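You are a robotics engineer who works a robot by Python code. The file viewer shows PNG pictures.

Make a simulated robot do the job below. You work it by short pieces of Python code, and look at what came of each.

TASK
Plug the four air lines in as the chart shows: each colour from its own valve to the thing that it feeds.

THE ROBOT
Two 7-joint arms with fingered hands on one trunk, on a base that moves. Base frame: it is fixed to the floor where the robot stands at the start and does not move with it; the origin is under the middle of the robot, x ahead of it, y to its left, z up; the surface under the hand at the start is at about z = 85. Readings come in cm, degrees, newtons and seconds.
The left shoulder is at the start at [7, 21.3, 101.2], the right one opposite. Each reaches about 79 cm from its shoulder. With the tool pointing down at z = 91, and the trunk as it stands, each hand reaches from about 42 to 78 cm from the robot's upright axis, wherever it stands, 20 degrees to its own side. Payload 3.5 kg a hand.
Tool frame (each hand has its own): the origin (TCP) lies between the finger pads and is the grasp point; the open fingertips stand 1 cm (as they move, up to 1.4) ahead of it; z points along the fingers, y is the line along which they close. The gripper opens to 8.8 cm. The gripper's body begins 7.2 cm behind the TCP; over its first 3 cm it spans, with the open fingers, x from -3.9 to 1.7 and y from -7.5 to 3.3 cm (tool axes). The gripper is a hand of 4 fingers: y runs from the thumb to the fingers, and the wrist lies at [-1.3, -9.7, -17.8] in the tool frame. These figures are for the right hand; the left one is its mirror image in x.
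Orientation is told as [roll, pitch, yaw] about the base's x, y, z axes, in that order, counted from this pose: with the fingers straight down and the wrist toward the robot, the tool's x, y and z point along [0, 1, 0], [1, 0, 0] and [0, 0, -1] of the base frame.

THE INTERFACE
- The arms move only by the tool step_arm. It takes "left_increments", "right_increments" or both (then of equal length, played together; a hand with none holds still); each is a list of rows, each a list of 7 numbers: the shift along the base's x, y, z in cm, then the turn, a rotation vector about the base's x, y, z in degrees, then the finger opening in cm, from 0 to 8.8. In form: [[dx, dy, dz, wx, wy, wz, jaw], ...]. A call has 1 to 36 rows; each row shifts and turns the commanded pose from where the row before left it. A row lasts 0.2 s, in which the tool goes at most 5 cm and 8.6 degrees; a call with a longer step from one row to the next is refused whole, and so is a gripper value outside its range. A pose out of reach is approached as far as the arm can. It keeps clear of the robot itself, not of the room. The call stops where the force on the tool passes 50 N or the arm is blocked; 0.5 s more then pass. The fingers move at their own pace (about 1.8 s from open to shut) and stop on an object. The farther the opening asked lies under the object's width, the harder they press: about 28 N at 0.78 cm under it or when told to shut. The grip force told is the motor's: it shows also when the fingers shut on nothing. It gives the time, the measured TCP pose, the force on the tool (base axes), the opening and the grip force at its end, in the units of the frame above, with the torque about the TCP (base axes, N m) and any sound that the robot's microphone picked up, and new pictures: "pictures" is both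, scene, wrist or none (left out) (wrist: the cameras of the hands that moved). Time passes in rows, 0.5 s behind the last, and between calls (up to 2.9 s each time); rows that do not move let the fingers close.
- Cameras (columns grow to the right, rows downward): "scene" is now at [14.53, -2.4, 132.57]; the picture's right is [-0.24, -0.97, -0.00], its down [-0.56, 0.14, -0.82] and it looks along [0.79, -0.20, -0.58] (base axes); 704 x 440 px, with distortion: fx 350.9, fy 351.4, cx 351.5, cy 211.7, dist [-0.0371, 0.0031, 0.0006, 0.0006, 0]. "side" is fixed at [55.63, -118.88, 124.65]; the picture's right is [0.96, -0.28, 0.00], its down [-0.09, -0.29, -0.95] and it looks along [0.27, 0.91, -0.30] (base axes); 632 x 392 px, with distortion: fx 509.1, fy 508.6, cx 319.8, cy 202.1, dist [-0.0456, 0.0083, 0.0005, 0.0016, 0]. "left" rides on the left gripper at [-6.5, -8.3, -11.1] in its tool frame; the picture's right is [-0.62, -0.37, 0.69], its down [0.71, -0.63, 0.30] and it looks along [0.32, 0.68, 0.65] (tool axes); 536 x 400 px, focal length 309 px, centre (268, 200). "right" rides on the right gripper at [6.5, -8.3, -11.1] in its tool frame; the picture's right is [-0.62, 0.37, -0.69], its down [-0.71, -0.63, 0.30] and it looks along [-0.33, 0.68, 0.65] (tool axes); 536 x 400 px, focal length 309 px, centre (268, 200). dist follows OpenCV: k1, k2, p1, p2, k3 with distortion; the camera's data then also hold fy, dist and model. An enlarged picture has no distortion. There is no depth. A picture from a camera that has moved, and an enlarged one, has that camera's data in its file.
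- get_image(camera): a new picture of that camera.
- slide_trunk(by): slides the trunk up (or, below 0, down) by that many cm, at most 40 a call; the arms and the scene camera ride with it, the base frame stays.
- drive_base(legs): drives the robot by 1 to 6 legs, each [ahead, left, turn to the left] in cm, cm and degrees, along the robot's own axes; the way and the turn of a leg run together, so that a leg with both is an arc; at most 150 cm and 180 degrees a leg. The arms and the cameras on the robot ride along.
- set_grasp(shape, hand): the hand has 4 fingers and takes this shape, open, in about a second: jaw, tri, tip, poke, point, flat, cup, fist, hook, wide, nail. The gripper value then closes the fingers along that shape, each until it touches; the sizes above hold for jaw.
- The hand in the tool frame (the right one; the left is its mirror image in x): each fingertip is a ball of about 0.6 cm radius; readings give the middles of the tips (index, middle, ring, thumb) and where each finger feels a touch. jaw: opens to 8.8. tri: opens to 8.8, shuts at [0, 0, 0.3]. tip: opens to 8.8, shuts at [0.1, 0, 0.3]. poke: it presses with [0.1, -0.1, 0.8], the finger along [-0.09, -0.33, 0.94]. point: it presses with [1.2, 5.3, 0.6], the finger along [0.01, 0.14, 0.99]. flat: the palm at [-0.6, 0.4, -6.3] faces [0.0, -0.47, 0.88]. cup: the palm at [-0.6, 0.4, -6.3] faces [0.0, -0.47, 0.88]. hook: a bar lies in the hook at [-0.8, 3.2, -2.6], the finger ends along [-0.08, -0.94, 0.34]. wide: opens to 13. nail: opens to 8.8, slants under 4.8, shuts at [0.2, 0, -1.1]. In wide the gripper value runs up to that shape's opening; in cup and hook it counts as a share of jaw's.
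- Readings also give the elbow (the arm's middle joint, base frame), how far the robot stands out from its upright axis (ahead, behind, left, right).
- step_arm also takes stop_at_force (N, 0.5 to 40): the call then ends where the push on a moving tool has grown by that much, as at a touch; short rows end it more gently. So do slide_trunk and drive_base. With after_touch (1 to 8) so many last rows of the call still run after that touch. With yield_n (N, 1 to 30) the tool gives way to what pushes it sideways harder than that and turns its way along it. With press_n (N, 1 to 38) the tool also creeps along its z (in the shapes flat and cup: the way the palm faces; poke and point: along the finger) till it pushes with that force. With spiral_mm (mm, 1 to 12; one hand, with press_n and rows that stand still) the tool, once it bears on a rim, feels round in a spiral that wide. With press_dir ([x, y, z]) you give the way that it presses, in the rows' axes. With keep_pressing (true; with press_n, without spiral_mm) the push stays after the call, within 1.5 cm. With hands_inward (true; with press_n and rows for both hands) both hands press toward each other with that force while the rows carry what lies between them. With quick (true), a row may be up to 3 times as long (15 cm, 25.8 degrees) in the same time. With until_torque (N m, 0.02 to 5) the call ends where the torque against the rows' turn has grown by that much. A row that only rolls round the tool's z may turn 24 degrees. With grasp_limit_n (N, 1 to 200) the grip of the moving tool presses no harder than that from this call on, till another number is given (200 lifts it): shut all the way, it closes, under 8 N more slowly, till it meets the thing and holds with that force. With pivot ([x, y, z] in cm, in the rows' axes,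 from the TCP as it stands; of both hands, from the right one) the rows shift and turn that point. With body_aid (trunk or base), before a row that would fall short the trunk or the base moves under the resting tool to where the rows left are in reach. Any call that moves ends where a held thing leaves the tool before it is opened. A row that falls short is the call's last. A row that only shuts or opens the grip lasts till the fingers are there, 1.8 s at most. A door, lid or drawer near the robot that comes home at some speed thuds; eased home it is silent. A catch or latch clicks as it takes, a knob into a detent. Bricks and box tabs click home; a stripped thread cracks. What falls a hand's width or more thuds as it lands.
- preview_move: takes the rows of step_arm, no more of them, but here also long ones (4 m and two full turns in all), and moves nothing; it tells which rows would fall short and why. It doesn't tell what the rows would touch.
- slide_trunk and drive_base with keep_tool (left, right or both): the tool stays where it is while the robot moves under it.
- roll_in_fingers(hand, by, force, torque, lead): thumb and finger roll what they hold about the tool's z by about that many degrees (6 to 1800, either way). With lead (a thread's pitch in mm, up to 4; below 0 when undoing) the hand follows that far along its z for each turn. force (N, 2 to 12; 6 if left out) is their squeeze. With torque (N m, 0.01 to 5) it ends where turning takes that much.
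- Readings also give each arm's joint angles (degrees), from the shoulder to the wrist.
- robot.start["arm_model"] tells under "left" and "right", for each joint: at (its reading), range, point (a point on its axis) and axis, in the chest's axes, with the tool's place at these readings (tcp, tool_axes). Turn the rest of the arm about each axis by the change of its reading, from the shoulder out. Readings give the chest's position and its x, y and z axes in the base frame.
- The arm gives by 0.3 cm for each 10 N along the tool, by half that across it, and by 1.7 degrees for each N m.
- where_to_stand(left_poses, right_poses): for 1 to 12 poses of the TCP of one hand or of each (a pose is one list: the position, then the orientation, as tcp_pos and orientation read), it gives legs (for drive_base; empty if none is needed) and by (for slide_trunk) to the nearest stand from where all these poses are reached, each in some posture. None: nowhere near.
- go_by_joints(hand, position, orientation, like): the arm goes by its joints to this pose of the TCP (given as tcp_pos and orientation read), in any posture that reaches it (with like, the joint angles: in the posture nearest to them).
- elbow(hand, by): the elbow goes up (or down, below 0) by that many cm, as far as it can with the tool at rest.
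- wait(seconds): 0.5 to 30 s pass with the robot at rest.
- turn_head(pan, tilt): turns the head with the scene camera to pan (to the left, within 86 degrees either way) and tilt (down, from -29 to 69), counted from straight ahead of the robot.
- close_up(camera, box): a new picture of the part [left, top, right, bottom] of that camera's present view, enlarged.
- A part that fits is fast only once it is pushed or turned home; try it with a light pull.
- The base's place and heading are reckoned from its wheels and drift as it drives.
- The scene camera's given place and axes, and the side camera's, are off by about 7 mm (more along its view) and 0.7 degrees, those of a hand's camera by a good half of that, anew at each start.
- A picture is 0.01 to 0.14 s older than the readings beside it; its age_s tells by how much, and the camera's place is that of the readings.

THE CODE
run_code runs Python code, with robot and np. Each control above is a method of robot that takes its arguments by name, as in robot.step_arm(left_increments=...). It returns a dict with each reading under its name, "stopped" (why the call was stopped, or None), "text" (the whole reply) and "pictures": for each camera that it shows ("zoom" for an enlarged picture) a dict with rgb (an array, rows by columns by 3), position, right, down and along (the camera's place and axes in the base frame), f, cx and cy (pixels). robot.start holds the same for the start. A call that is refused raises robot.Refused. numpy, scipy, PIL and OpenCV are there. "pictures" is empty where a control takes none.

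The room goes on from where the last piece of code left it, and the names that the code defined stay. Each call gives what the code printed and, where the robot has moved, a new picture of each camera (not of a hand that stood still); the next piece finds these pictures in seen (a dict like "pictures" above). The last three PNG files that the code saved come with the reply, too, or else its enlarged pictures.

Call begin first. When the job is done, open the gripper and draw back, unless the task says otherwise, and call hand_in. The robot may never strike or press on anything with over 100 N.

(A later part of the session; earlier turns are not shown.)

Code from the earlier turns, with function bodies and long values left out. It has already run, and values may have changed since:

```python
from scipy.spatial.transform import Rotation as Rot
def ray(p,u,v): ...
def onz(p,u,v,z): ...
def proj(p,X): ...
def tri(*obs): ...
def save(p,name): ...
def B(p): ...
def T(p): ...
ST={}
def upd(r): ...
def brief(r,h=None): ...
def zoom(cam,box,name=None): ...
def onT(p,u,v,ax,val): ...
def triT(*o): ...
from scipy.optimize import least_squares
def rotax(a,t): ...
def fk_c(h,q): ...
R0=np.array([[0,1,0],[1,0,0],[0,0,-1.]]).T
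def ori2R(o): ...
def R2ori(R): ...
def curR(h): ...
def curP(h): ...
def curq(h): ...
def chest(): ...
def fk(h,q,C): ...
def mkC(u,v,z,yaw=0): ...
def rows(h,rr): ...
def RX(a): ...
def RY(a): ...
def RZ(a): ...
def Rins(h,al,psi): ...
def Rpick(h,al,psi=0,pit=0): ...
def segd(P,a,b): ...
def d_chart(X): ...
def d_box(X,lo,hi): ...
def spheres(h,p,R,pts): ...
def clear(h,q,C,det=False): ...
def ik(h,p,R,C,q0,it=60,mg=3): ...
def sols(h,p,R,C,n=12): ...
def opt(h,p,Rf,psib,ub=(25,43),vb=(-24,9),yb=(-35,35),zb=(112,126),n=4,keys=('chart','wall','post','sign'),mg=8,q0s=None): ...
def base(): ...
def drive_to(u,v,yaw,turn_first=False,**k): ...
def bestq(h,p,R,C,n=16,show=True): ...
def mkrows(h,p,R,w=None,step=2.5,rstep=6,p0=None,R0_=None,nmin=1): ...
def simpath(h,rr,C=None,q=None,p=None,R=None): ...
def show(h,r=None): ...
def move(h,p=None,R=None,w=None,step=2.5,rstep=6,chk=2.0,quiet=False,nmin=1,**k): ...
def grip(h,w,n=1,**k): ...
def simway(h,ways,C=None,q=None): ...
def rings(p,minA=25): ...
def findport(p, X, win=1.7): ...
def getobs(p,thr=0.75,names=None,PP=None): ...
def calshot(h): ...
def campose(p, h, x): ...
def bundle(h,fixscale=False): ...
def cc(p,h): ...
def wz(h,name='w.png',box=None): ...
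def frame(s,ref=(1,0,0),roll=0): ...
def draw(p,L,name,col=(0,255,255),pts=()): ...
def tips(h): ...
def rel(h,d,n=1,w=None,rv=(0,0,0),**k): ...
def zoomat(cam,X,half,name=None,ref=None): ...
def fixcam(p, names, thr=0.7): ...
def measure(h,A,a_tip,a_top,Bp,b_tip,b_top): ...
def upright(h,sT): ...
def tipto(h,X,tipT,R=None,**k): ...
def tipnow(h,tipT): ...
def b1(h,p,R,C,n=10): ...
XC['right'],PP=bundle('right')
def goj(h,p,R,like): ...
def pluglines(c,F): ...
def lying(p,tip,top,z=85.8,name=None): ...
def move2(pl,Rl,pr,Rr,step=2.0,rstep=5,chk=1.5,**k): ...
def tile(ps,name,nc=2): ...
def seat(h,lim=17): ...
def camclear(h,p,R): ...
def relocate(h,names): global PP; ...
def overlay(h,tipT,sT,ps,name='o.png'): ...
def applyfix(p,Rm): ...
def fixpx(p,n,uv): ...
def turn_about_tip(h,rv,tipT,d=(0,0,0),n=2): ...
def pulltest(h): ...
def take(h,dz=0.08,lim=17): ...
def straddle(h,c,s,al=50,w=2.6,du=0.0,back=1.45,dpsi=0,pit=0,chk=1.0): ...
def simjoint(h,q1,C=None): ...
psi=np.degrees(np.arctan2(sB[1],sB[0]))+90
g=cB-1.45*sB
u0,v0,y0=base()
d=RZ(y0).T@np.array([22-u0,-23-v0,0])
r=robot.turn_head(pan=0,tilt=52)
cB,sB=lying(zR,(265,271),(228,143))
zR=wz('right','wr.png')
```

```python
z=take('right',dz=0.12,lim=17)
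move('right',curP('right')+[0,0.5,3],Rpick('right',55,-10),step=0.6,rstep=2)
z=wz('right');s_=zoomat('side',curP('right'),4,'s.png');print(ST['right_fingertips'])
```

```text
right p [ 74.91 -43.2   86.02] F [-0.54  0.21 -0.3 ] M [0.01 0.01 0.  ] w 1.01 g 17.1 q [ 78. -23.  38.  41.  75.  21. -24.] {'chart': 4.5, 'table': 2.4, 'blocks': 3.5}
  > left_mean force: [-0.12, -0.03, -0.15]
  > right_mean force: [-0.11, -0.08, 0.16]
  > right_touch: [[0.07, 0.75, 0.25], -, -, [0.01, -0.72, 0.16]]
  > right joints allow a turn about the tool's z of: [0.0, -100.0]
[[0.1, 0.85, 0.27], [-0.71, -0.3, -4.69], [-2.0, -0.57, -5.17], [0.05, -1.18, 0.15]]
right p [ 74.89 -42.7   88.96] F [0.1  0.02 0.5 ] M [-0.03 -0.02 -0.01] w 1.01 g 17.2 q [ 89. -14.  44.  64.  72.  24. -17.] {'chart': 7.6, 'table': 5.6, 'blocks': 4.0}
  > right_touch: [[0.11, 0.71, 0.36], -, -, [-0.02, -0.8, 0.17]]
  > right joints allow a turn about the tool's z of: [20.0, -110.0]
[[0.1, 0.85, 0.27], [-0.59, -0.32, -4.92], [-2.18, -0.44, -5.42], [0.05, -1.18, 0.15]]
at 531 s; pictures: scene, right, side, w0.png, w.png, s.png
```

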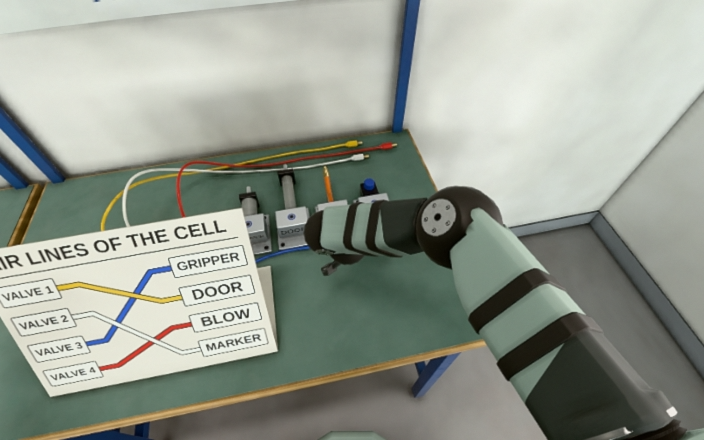

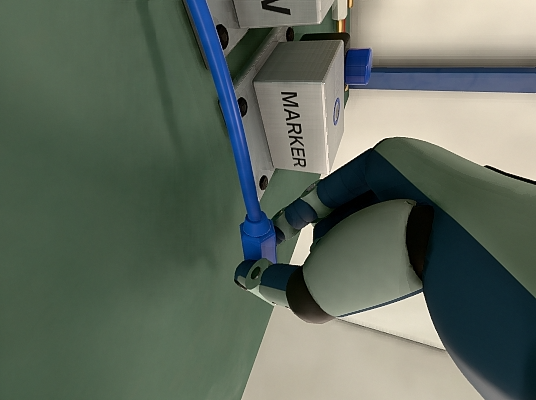

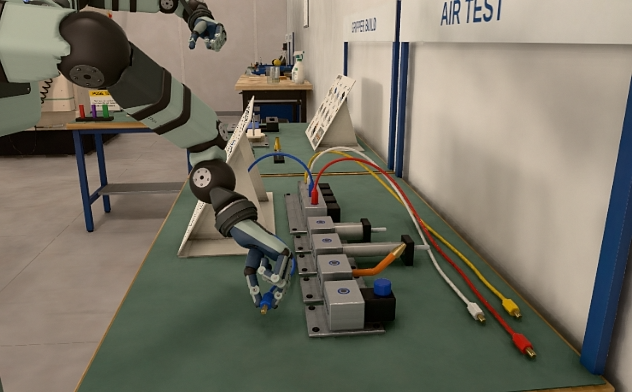

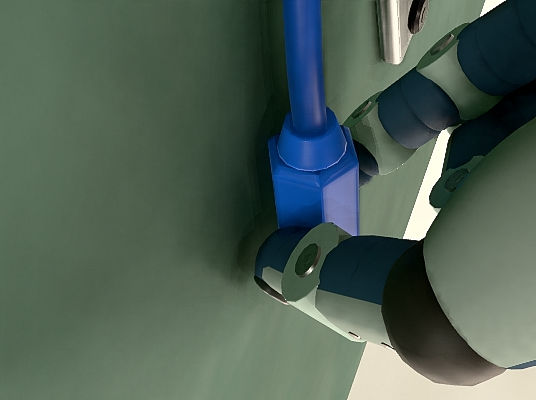

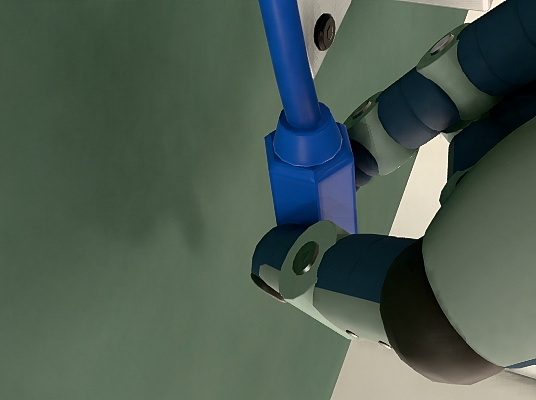

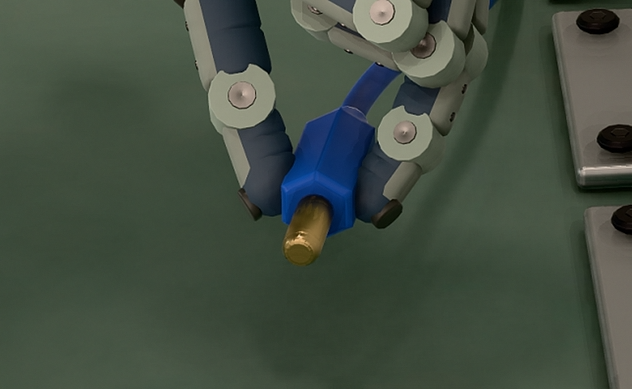

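```python
move('right',[77,-38,96],RZ(0)@R0,step=1.5,rstep=4,quiet=True)
move('right',[81,-29,99],Rins('right',42,15),step=1.5,rstep=4)
u0,v0,y0=base();d=RZ(10).T@np.array([40.5-u0,-18-v0,0])
r=robot.drive_base(legs=[[0,0,float(10-y0)],[float(d[0]),float(d[1]),0]],keep_tool='right',stop_at_force=10);upd(r);print(r['stopped'],np.array(base()));show('right');show('left')
r=robot.turn_head(pan=-12,tilt=58);upd(r)
relocate('right',['G','D','B'])
z=wz('right')
```

```text
right p [ 81.21 -29.03  98.81] F [ 0.   -0.61  0.2 ] M [-0.    0.02  0.01] w 1.01 g 17.1 q [ 88.  17.  66.  66.  12. -18. -38.] {'blocks': 9.0}
  > right_touch: [[0.13, 0.72, 0.25], -, -, [0.07, -0.76, 0.22]]
  > right joints allow a turn about the tool's z of: [70.0, -40.0]
None [ 39.88 -18.23   9.8 ]
right p [ 80.79 -28.95  98.8 ] F [-0.13 -0.43  0.  ] M [-0.03  0.01  0.02] w 1.01 g 17.0 q [ 94.  84.  54. 132.  10.   9. -53.] {'blocks': 9.0}
left p [ 62.57  30.81 124.24] F [-0.03  0.2   0.5 ] M [-0.02  0.03  0.  ] w 3.19 g 0.2 q [ 46. 122. 124.  94.  17. -78. -39.] {}
   G [ 86.02 -12.43  90.1 ] 0.93
shift [0.13 0.03 0.  ]
at 546 s; pictures: scene, right, left, side, w.png
```

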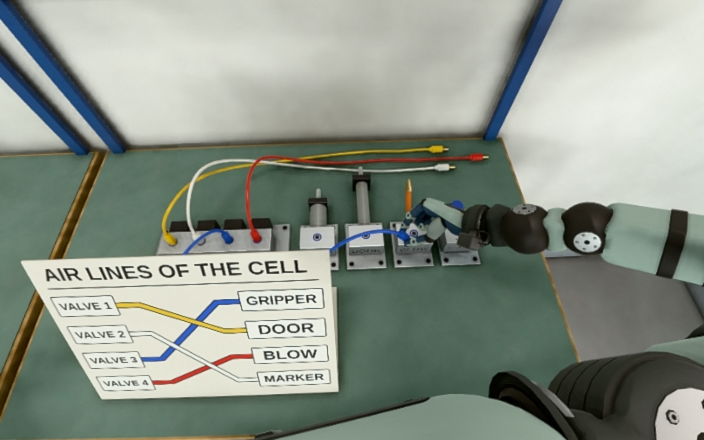

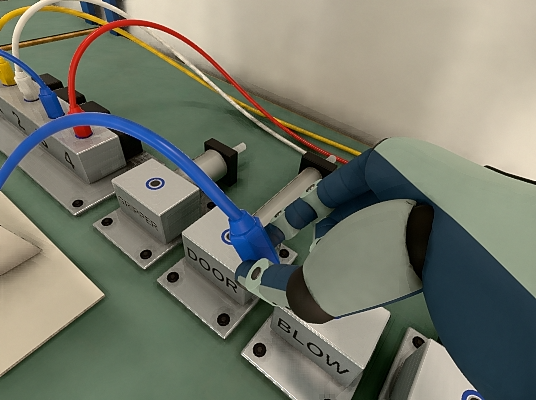

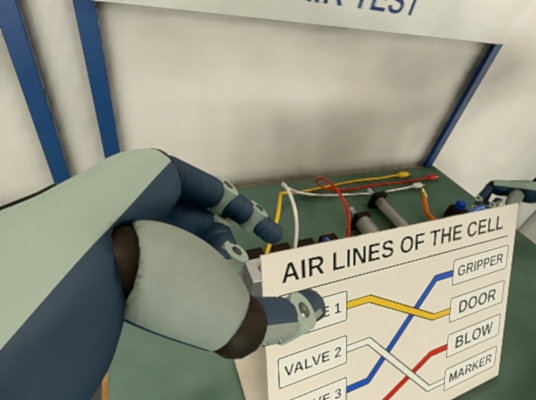

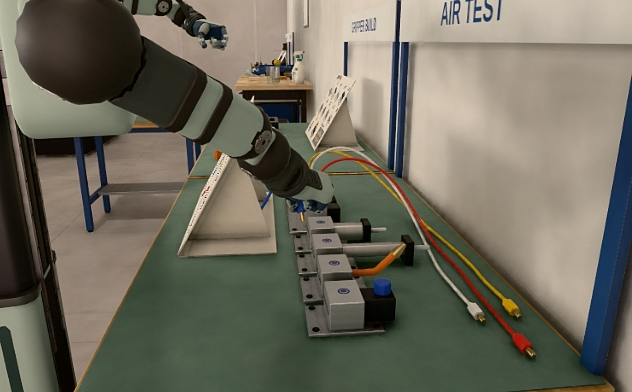

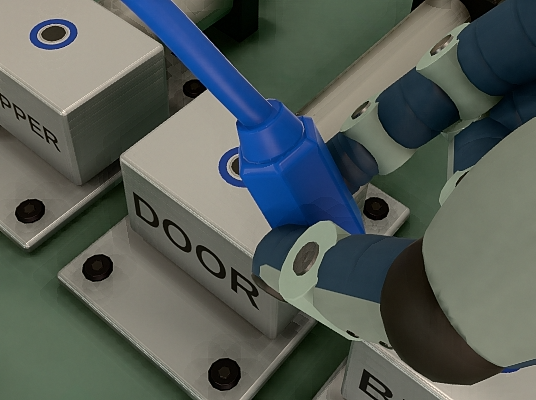

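```python
simway('right',[(PP['G']+[0,-0.5,7.5],Rins('right',55,45)),(PP['G']+[0,0,2.3],Rins('right',68,45))])
move('right',PP['G']+[0,-0.5,7.5],Rins('right',55,45),step=1.2,rstep=3,stop_at_force=6)
sz=zoomat('side',PP['G']+[0,0,4],6,'s.png');cz=zoomat('scene',PP['G']+[0,0,4],6,'c.png');z=wz('right')
```

```text
[ 86.02 -12.93  97.6 ] e 0 [ 85.  42.  61.  93.   1. -25. -44.] {'chart': (9.2, 19), 'blocks': (6.8, 21)}
[ 86.02 -12.43  92.4 ] e 0 [ 69.  36.  66.  75.  -9. -39. -40.] {'chart': (8.9, 19), 'table': (5.8, 14), 'blocks': (0.5, 14)}
right p [ 86.07 -12.83  97.61] F [-0.03 -0.41  0.  ] M [ 0.01 -0.01  0.02] w 0.98 g 17.6 q [ 86.  42.  60.  94.   0. -24. -43.] {'chart': 9.2, 'blocks': 6.8}
  > right_touch: [[0.16, 0.63, 0.26], -, -, [0.16, -0.91, 0.19]]
  > right joints allow a turn about the tool's z of: [160.0, -70.0]
at 554 s; pictures: scene, right, side, s.png, c.png, w.png
```

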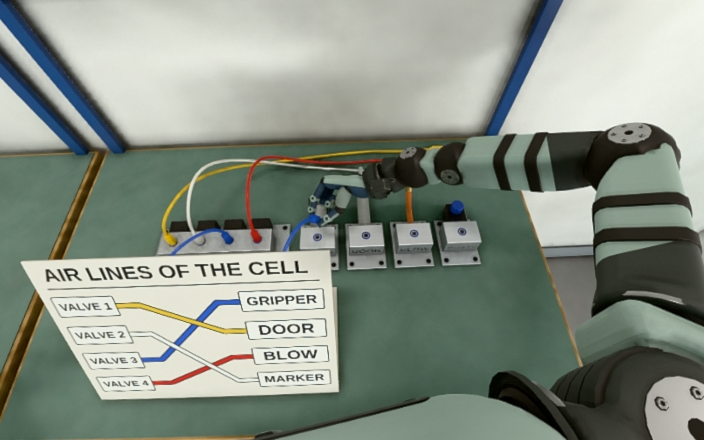

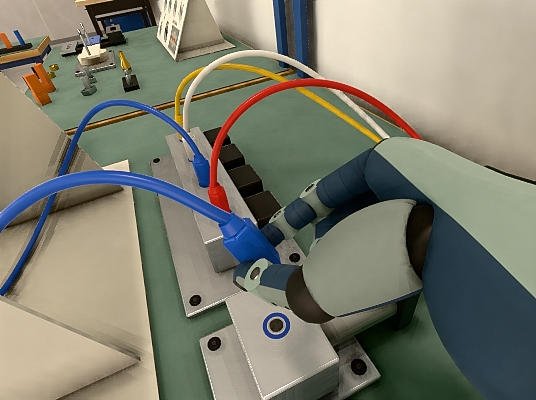

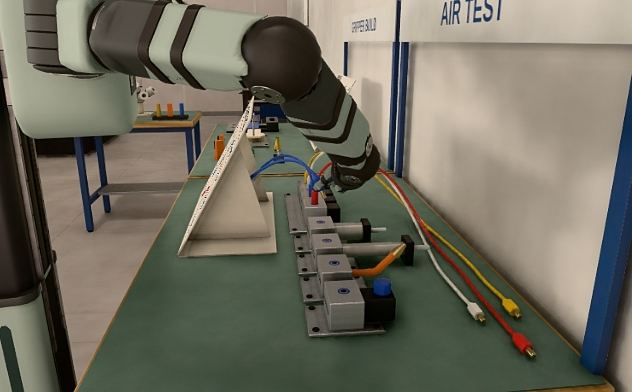

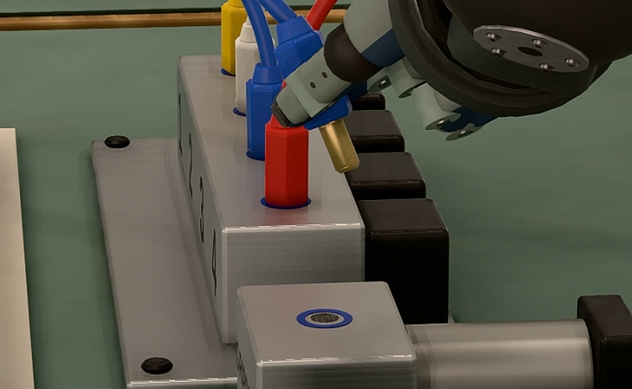

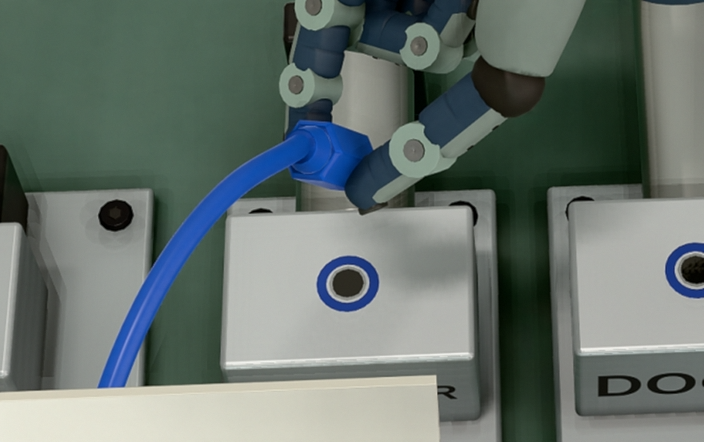

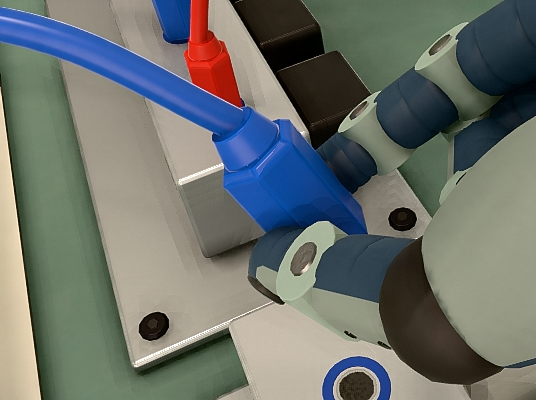

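```python
r=grip('right',0,2,grasp_limit_n=24);show('right',r);print(ST['right_fingertips'])
move('right',PP['G']+[-0.5,0.4,4.6],Rins('right',72,48),step=0.8,rstep=3,stop_at_force=6)
sz=zoomat('side',PP['G']+[0,0,3],5,'s.png');cz=zoomat('scene',PP['G']+[0,0,2],5,'c.png');z=wz('right');print(ST['right_fingertips'])
```

```text
right p [ 86.06 -12.84  97.64] F [0.18 0.13 0.3 ] M [0.   0.   0.02] w 0.93 g 24.1 q [ 86.  42.  60.  94.   0. -24. -43.] {'chart': 9.2, 'blocks': 6.9}
  > left_mean force: [0.41, 0.08, -0.2]
  > right_mean force: [0.32, -0.13, -0.21]
  > right_touch: [[0.06, 0.61, 0.32], -, -, [0.09, -0.9, 0.18]]
  > right joints allow a turn about the tool's z of: [160.0, -70.0]
[[0.1, 0.85, 0.27], [-0.59, -0.32, -4.92], [-2.03, -0.24, -5.56], [0.1, -1.18, 0.24]]
right p [ 85.5  -12.07  94.63] F [ 0.31  0.56 -0.5 ] M [ 0.04 -0.   -0.01] w 0.93 g 24.0 q [ 70.  36.  66.  76. -11. -44. -36.] {'chart': 8.8, 'table': 7.4, 'blocks': 2.1}
  > right_touch: [[0.14, 0.63, 0.26], -, -, [0.23, -0.82, 0.25]]
  > right joints allow a turn about the tool's z of: [140.0, -40.0]
[[0.12, 0.81, 0.31], [-0.59, -0.32, -4.92], [-2.03, -0.24, -5.56], [0.15, -1.32, 0.22]]
at 560 s; pictures: scene, right, side, s.png, c.png, w.png
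```

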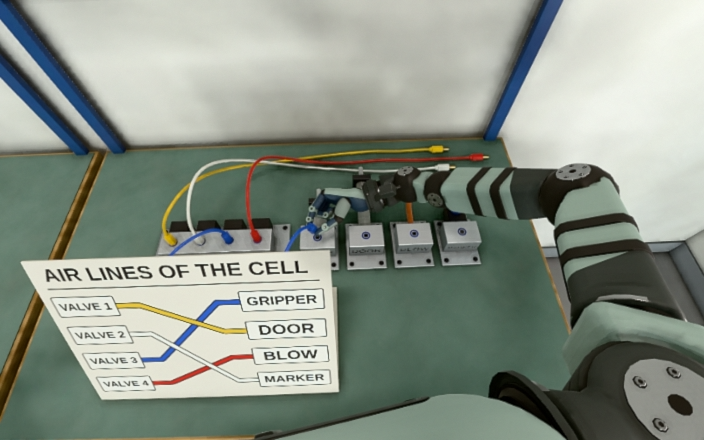

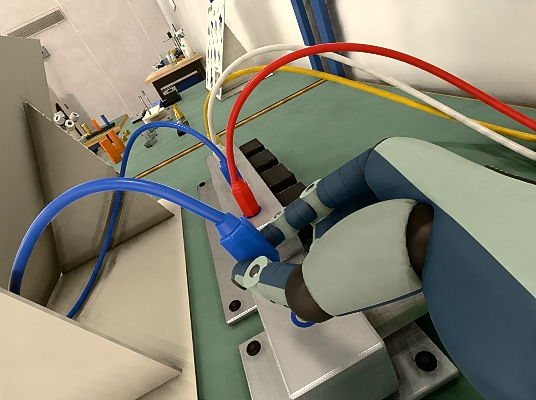

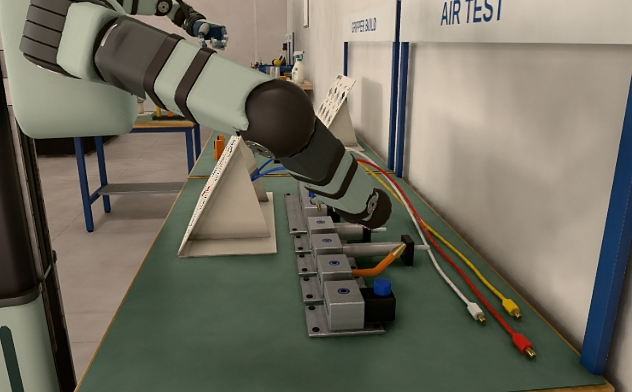

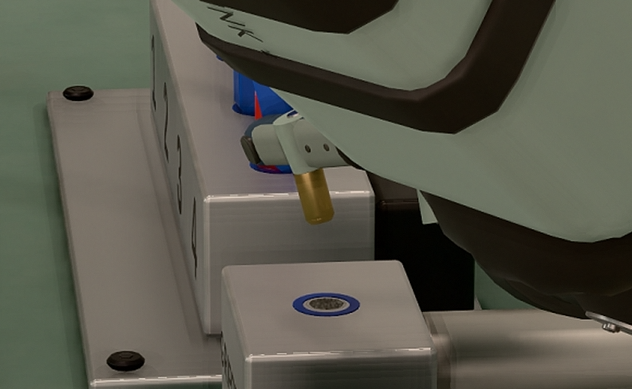

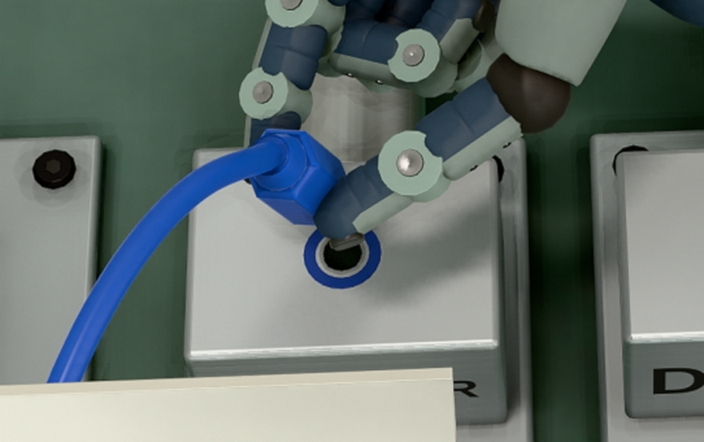

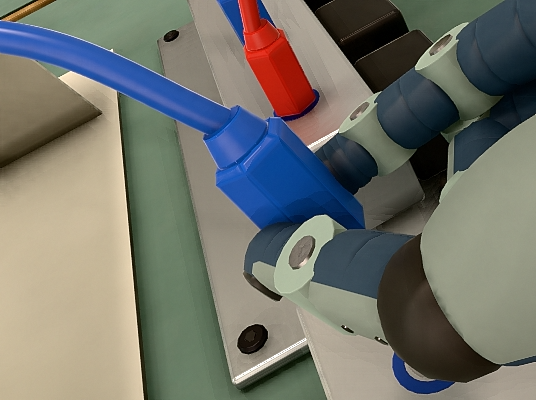

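```python
def fitplug(h,pts,dirs,x0):
    # pts: (picture, distance from the tip along the axis, u, v); dirs: (picture, du, dv) of the axis toward the tip
    def un(x):
        s=np.array([x[3],x[4],-1.]);return x[:3],s/np.linalg.norm(s)
    def res(x):
        t,s=un(x);r=[]
        for p,d,u,v in pts:
            X=t-d*s;r+=list((proj(p,B(X))-[u,v])*np.linalg.norm(B(X)-p['position'])/p['f']/0.06)
        for p,du,dv in dirs:
            a=proj(p,B(t-1.5*s))-proj(p,B(t-4*s));e=np.arctan2(a[0]*dv-a[1]*du,a[0]*du+a[1]*dv);r.append(np.degrees(e)/2.0)
        r.append((s@curR(h)[:,1])/0.08)
        return np.array(r)
    o=least_squares(res,x0);t,s=un(o.x);R=curR(h);cov=np.linalg.inv(o.jac.T@o.jac)
    print('tip',t,'lean of top',np.degrees(np.arcsin(-s[:2])),'sd',np.sqrt(np.diag(cov))[:3],'res',o.fun);print('tool',R.T@(t-curP(h)),R.T@s,'alpha',np.degrees(np.arccos((R.T@s)[2])))
    return R.T@(t-curP(h)),R.T@s
S_=fixcam(sz,['G']);C_=fixpx(cz,'G',(343,256))
tipT,sT=fitplug('right',[(S_,0,320,217),(C_,4.8,273,151),(z,4.8,220,122)],[(S_,11,47),(z,84,88),(C_,40,33)],np.r_[PP['G']+[0,0,2],0.2,-0.2])
print(PP['G']);overlay('right',tipT,sT,[S_,C_,z])
```

```text
tip [ 85.79 -12.64  92.7 ] lean of top [-13.25  13.06] sd [0.06 0.13 0.06] res [-1.01 -1.7   0.54  1.59  2.38 -0.46  0.81  0.12  0.35 -0.24]
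tool [-2.02 -0.24  0.03] [-1.   -0.02 -0.02] alpha 90.9542893456588
[ 86.02 -12.43  90.1 ]
at 560 s; pictures: o.png
```

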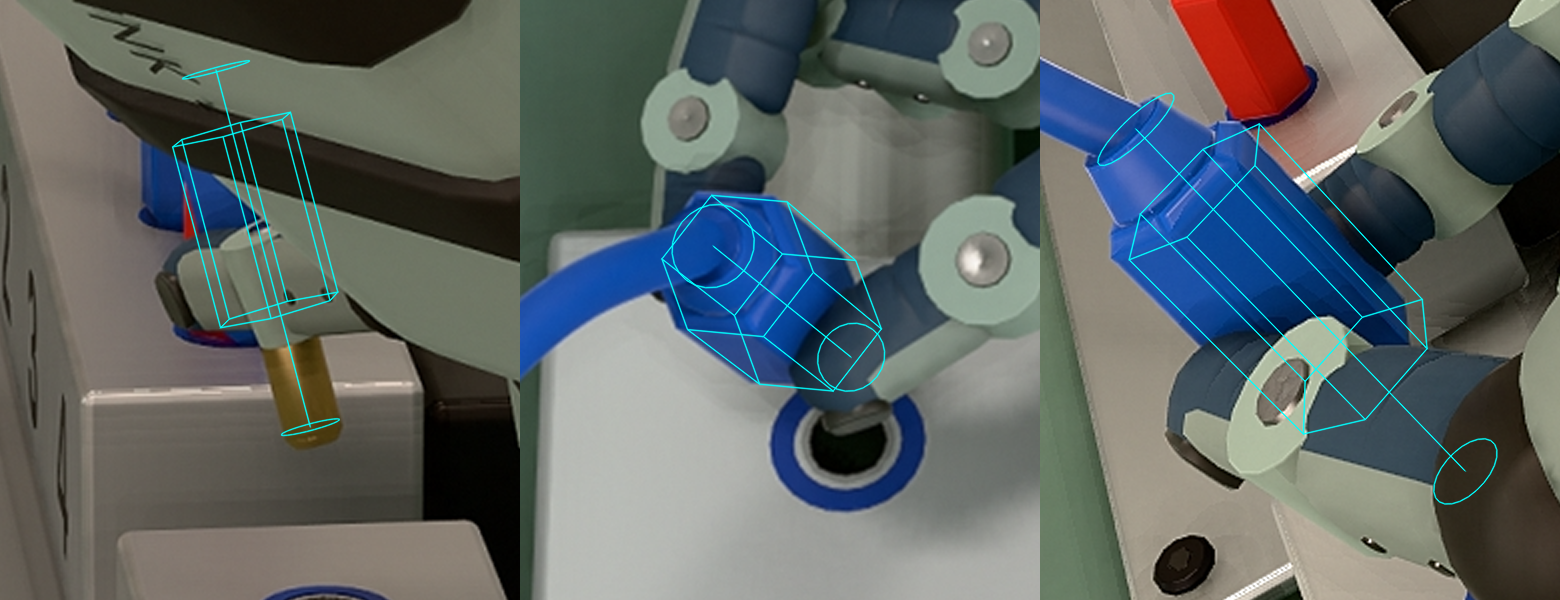

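```python
tipT=tipT+0.12*sT
s=curR('right')@sT
r=robot.elbow(hand='right',by=4);upd(r);show('right',r)
tipto('right',PP['G']-0.6*s,tipT,None,step=0.4,stop_at_force=4)
print(tipnow('right',tipT))
sz=zoomat('side',PP['G']+[0,0,1.5],3.5,'s.png');cz=zoomat('scene',PP['G']+[0,0,2],4,'c.png');z=wz('right')
```

```text
right p [ 85.5  -12.03  94.64] F [ 1.02 -0.63 -0.6 ] M [-0.03 -0.02  0.  ] w 0.83 g 24.1 q [ 79.  28.  40.  71. -42. -39. -15.] {'chart': 8.8, 'table': 7.5, 'blocks': 2.2}
  > right_touch: [[0.03, 0.62, 0.28], -, -, [0.09, -0.88, 0.23]]
right p [ 85.48 -11.76  92.69] F [-0.38  0.44 -0.3 ] M [ 0.03 -0.04 -0.01] w 0.82 g 23.8 q [ 75.  26.  42.  66. -43. -40. -15.] {'chart': 8.4, 'table': 5.4, 'blocks': 0.1}
  > right_touch: [[0.1, 0.57, 0.3], -, -, [0.11, -0.99, 0.21]]
  > right joints allow a turn about the tool's z of: [140.0, -30.0]
[ 85.8  -12.35  90.64]
at 563 s; pictures: scene, right, side, s.png, c.png, w.png
```

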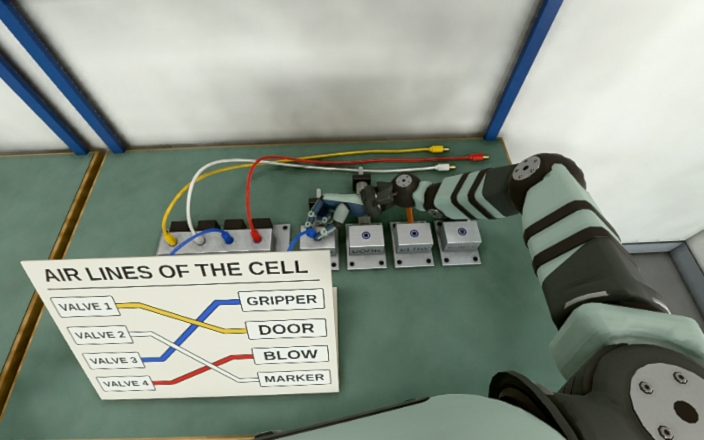

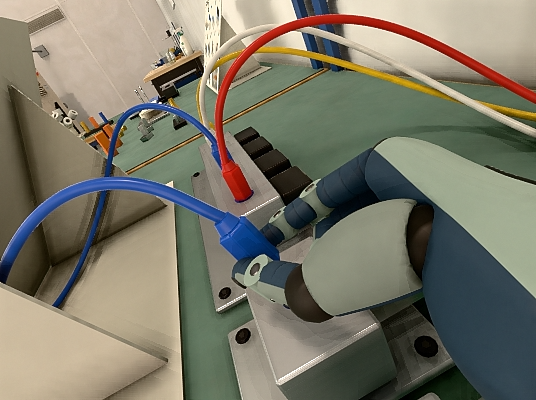

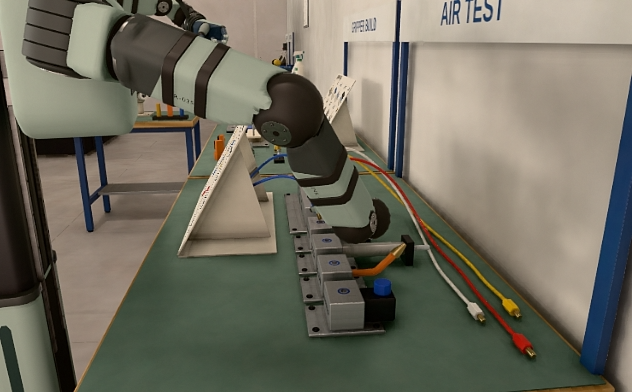

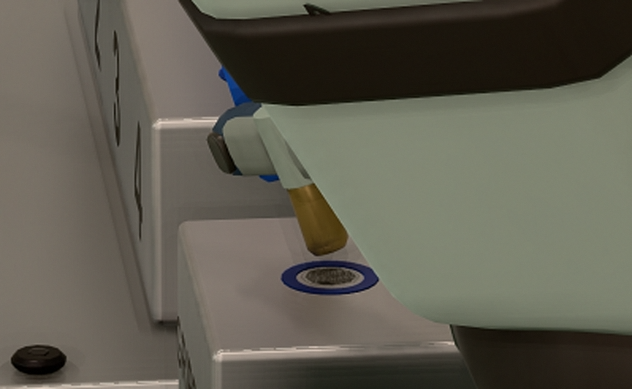

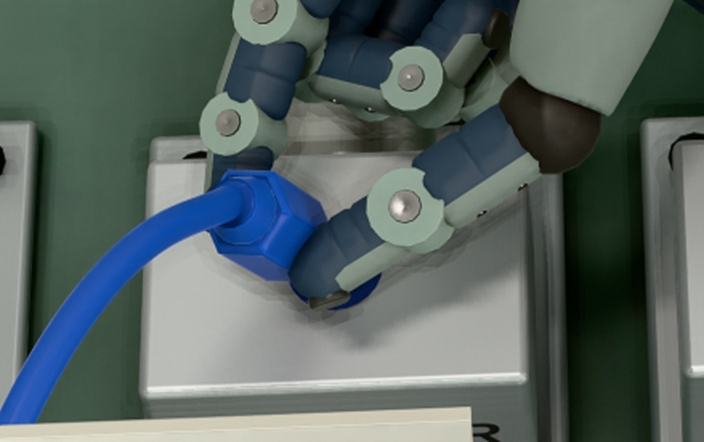

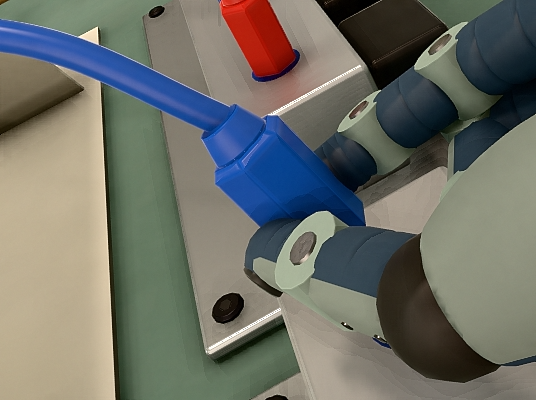

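```python
S_=fixpx(sz,'G',(330,277));C_=applyfix(cz,C_['fix']);print(proj(C_,B(PP['G'])),proj(C_,B(PP['G']+[0,-0.88,0])),proj(C_,B(PP['G']+[-0.88,0,0])))
C_=fixpx(cz,'G',(334,267))
tipT,sT=fitplug('right',[(S_,0,327,246),(C_,4.85,232,200),(z,4.85,219,120)],[(S_,21,61),(z,84,88),(C_,40,32)],np.r_[PP['G']+[0,0,0.6],0.2,-0.2])
overlay('right',tipT,sT,[S_,C_,z])
```

```text
[335.82 269.32] [383.09 267.75] [335.36 311.52]
tip [ 85.96 -11.96  90.59] lean of top [-15.21  10.59] sd [0.06 0.13 0.06] res [-0.93 -1.05  0.2   0.39  1.5   0.08 -1.19  1.37  0.62  0.42]
tool [-2.15  0.16  0.17] [-1.    0.03 -0.01] alpha 90.75104841162205
at 563 s; pictures: o.png
```

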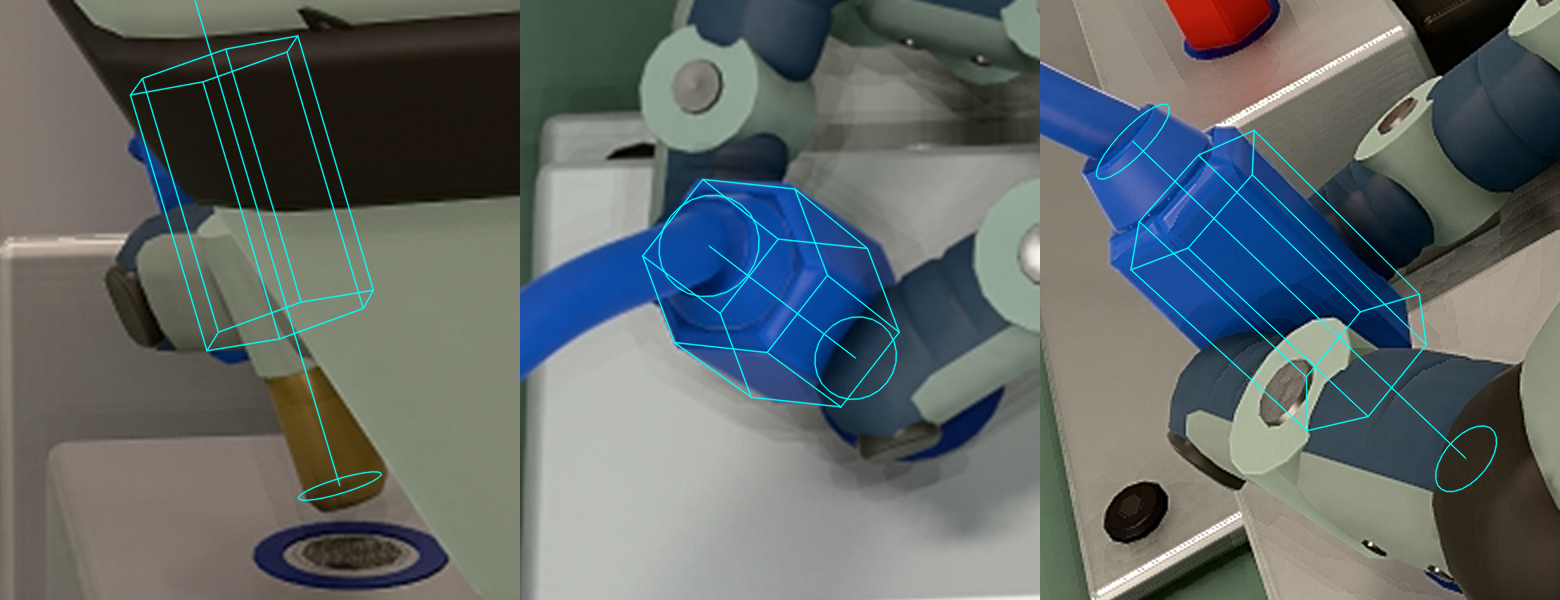

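```python
def fitplug(h,pts,dirs,x0,sdy=0.08):
    tc=ST.get(h+'_touch');mid=(np.array(tc[0])+np.array(tc[3]))/2
    R=curR(h);M=curP(h)+R@mid
    def un(x):
        s=np.array([x[3],x[4],-1.]);return x[:3],s/np.linalg.norm(s)
    def res(x):
        t,s=un(x);r=[]
        for p,d,u,v in pts:
            X=t-d*s;r+=list((proj(p,B(X))-[u,v])*np.linalg.norm(B(X)-p['position'])/p['f']/(0.06 if p['position'][2]>120 else 0.12))
        for p,du,dv in dirs:
            a=proj(p,B(t-1.5*s))-proj(p,B(t-4*s));e=np.arctan2(a[0]*dv-a[1]*du,a[0]*du+a[1]*dv);r.append(np.degrees(e)/2.0)
        r.append((s@R[:,1])/0.06)
        d=M-t;d=d-s*(d@s);r.append(d@R[:,1]/sdy)
        return np.array(r)
    o=least_squares(res,x0);t,s=un(o.x);cov=np.linalg.inv(o.jac.T@o.jac)
    print('tip',t,'lean of top',np.degrees(np.arcsin(-s[:2])),'sd',np.sqrt(np.diag(cov))[:3],'res',o.fun);print('tool',R.T@(t-curP(h)),R.T@s,'alpha',np.degrees(np.arccos((R.T@s)[2])))
    return R.T@(t-curP(h)),R.T@s
tipT,sT=fitplug('right',[(S_,0,327,246),(C_,4.85,232,200),(z,4.85,219,120)],[(S_,21,61),(z,84,88),(C_,53,34)],np.r_[PP['G']+[0,0,0.6],0.2,-0.2])
overlay('right',tipT,sT,[S_,C_,z]);print(PP['G'])
```

```text
tip [ 85.92 -12.38  90.7 ] lean of top [-14.68  15.14] sd [0.05 0.11 0.06] res [-0.82 -0.37  0.85  0.1   0.71  0.02 -1.29  0.71  0.89 -0.5  -1.22]
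tool [-2.12 -0.18 -0.1 ] [-1.   -0.03 -0.06] alpha 93.49967719165812
[ 86.02 -12.43  90.1 ]
at 563 s; pictures: o.png
```

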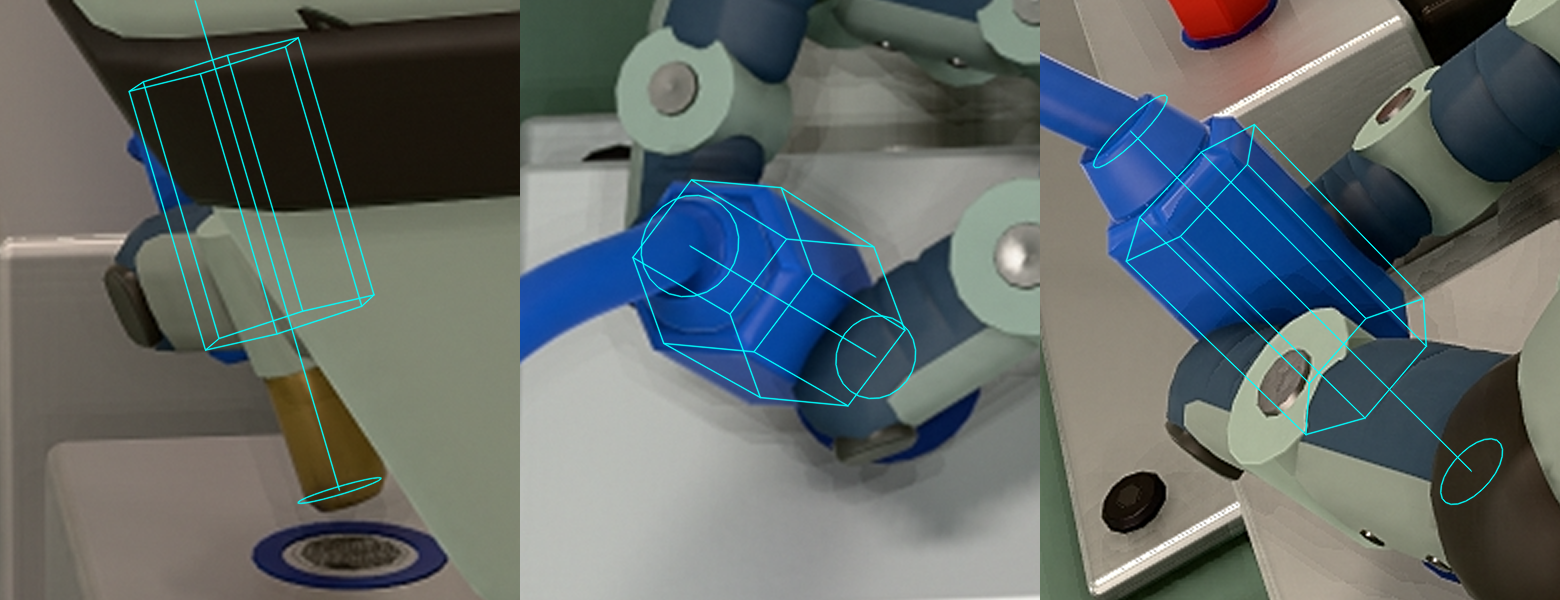

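```python
r=rel('right',[0.08,-0.15,-0.3],n=2,stop_at_force=3)
r=rel('right',[0.05,-0.05,-1.0],n=10,stop_at_force=3.5);print(tipnow('right',tipT))
r=robot.wait(seconds=0.6);upd(r);show('right',r)
sz=zoomat('side',PP['G']+[0,0,1.5],3.5,'s.png');cz=zoomat('scene',PP['G']+[0,0,2],4,'c.png');z=wz('right')
```

```text
right p [ 85.55 -11.84  92.49] F [-0.03  0.2   0.  ] M [0.03 0.02 0.02] w 0.83 g 24.1 q [ 74.  26.  42.  66. -43. -41. -16.] {'chart': 8.4, 'table': 5.2, 'blocks': -0.1}
  > right_touch: [[0.15, 0.57, 0.27], -, -, [0.23, -0.89, 0.18]]
  > right joints allow a turn about the tool's z of: [140.0, -30.0]
right p [ 85.52 -11.97  92.15] F [-0.39 -0.07  1.7 ] M [-0.03  0.01  0.  ] w 0.78 g 24.5 q [ 73.  26.  42.  65. -43. -41. -15.] {'chart': 8.3, 'table': 4.7, 'blocks': -0.6}
  STOPPED stopped in row 8 (right hand): the force on the tool changed by as much as was asked; the commanded pose now lies on the row's line, as far along as the tool got
  > right_touch: [[0.09, 0.63, 0.3], -, -, [-0.07, -0.92, 0.24]]
  > right joints allow a turn about the tool's z of: [140.0, -30.0]
  > stopped in row 8 (right hand): the force on the tool changed by as much as was asked; the commanded pose now lies on the row's line, as far along as the tool got
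[ 85.96 -12.6   90.16]
right p [ 85.53 -11.94  91.92] F [-1.25 -0.42  2.3 ] M [-0.04 -0.03  0.  ] w 0.81 g 23.7 q [ 73.  26.  42.  64. -43. -41. -15.] {'chart': 8.5, 'table': 4.7, 'blocks': -0.6}
  > left_mean force: [-0.14, 0.25, 0.05]
  > right_mean force: [-0.76, -0.62, 1.23]
  > right_touch: [[0.16, 0.59, 0.24], -, -, [0.1, -0.91, 0.18]]
at 567 s; pictures: scene, right, side, s.png, c.png, w.png
```

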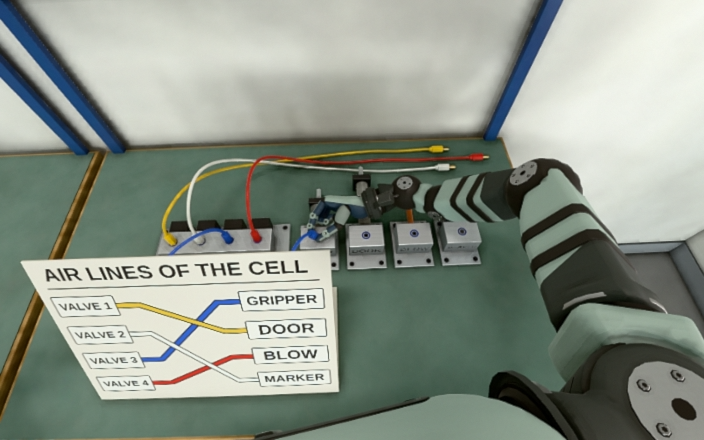

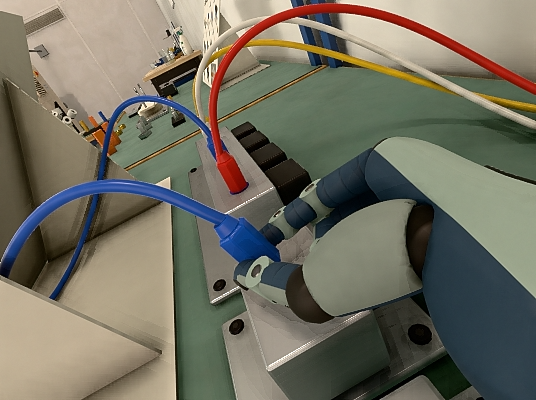

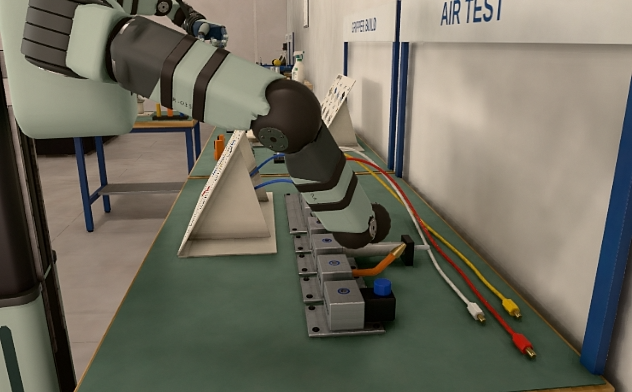

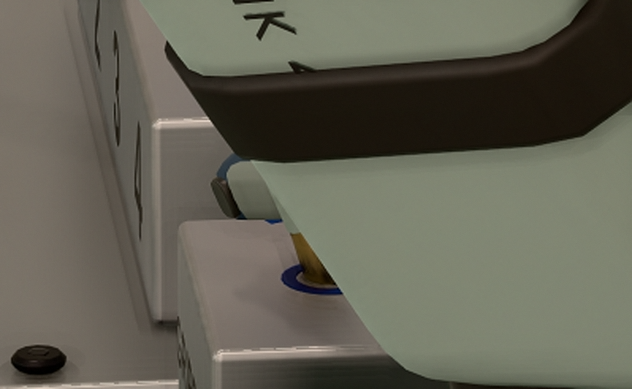

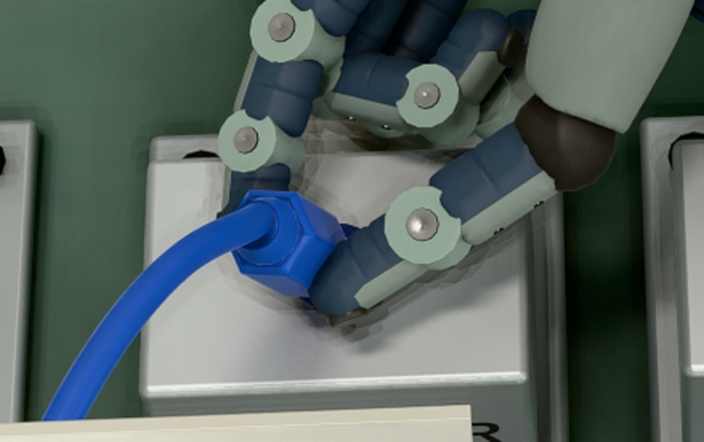

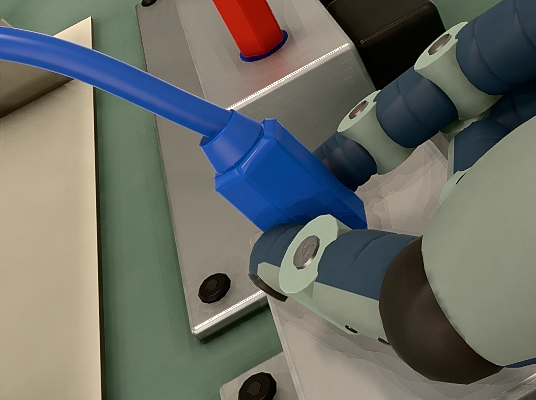

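```python
def pinchmid(h):
    tc=ST.get(h+'_touch');mid=(np.array(tc[0])+np.array(tc[3]))/2;return mid
mid=pinchmid('right');M=curP('right')+curR('right')@mid;print(mid,M)
r=grip('right',0,2,grasp_limit_n=15);show('right',r)
Ra=curR('right');Rb=Rins('right',60,48);Mt=np.array([PP['G'][0]+0.05,PP['G'][1]-0.03,M[2]-0.25])
dP=(Mt-Rb@mid)-(M-Ra@mid);rv=Rot.from_matrix(Rb@Ra.T).as_rotvec(degrees=True);print(dP,rv)
for i in range(2):
    r=rel('right',dP/4,n=3,rv=rv/4,stop_at_force=6)
    if r['stopped']: break
sz=zoomat('side',PP['G']+[0,0,1.5],3.5,'s.png');cz=zoomat('scene',PP['G']+[0,0,2],4,'c.png');z=wz('right')
```

```text
[ 0.13 -0.16  0.21] [ 85.24 -11.9   91.98]
right p [ 85.55 -11.9   91.91] F [-0.14  0.79  2.1 ] M [0.01 0.   0.03] w 0.96 g 14.8 q [ 73.  26.  42.  64. -43. -41. -15.] {'chart': 8.4, 'table': 4.7, 'blocks': -0.6}
  > left_mean force: [-0.03, -0.07, -0.15]
  > right_mean force: [0.04, 0.05, 1.82]
  > right_touch: [[0.06, 0.6, 0.34], -, -, [0.09, -0.88, 0.17]]
  > right joints allow a turn about the tool's z of: [140.0, -30.0]
[ 0.83 -0.56 -0.2 ] [-8.38 -8.87 -0.13]
right p [ 85.76 -11.89  91.97] F [-1.33  0.07  2.5 ] M [0.02 0.01 0.01] w 1.03 g 15.6 q [ 76.  26.  39.  67. -42. -39. -17.] {'chart': 8.7, 'table': 5.3, 'blocks': 0.0}
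  > right_touch: [[0.08, 0.58, 0.37], -, -, [0.15, -0.88, 0.23]]
  > right joints allow a turn about the tool's z of: [140.0, -30.0]
right p [ 85.76 -12.37  91.78] F [-3.55 -1.74  0.4 ] M [-0.07  0.05 -0.02] w 0.96 g 14.7 q [ 79.  26.  36.  70. -40. -36. -19.] {'chart': 8.6, 'table': 5.7, 'blocks': 0.4}
  > right_touch: [[0.57, 0.41, 0.32], -, -, [0.24, -0.92, 0.35]]
  > right joints allow a turn about the tool's z of: [140.0, -30.0]
at 571 s; pictures: scene, right, side, s.png, c.png, w.png
```

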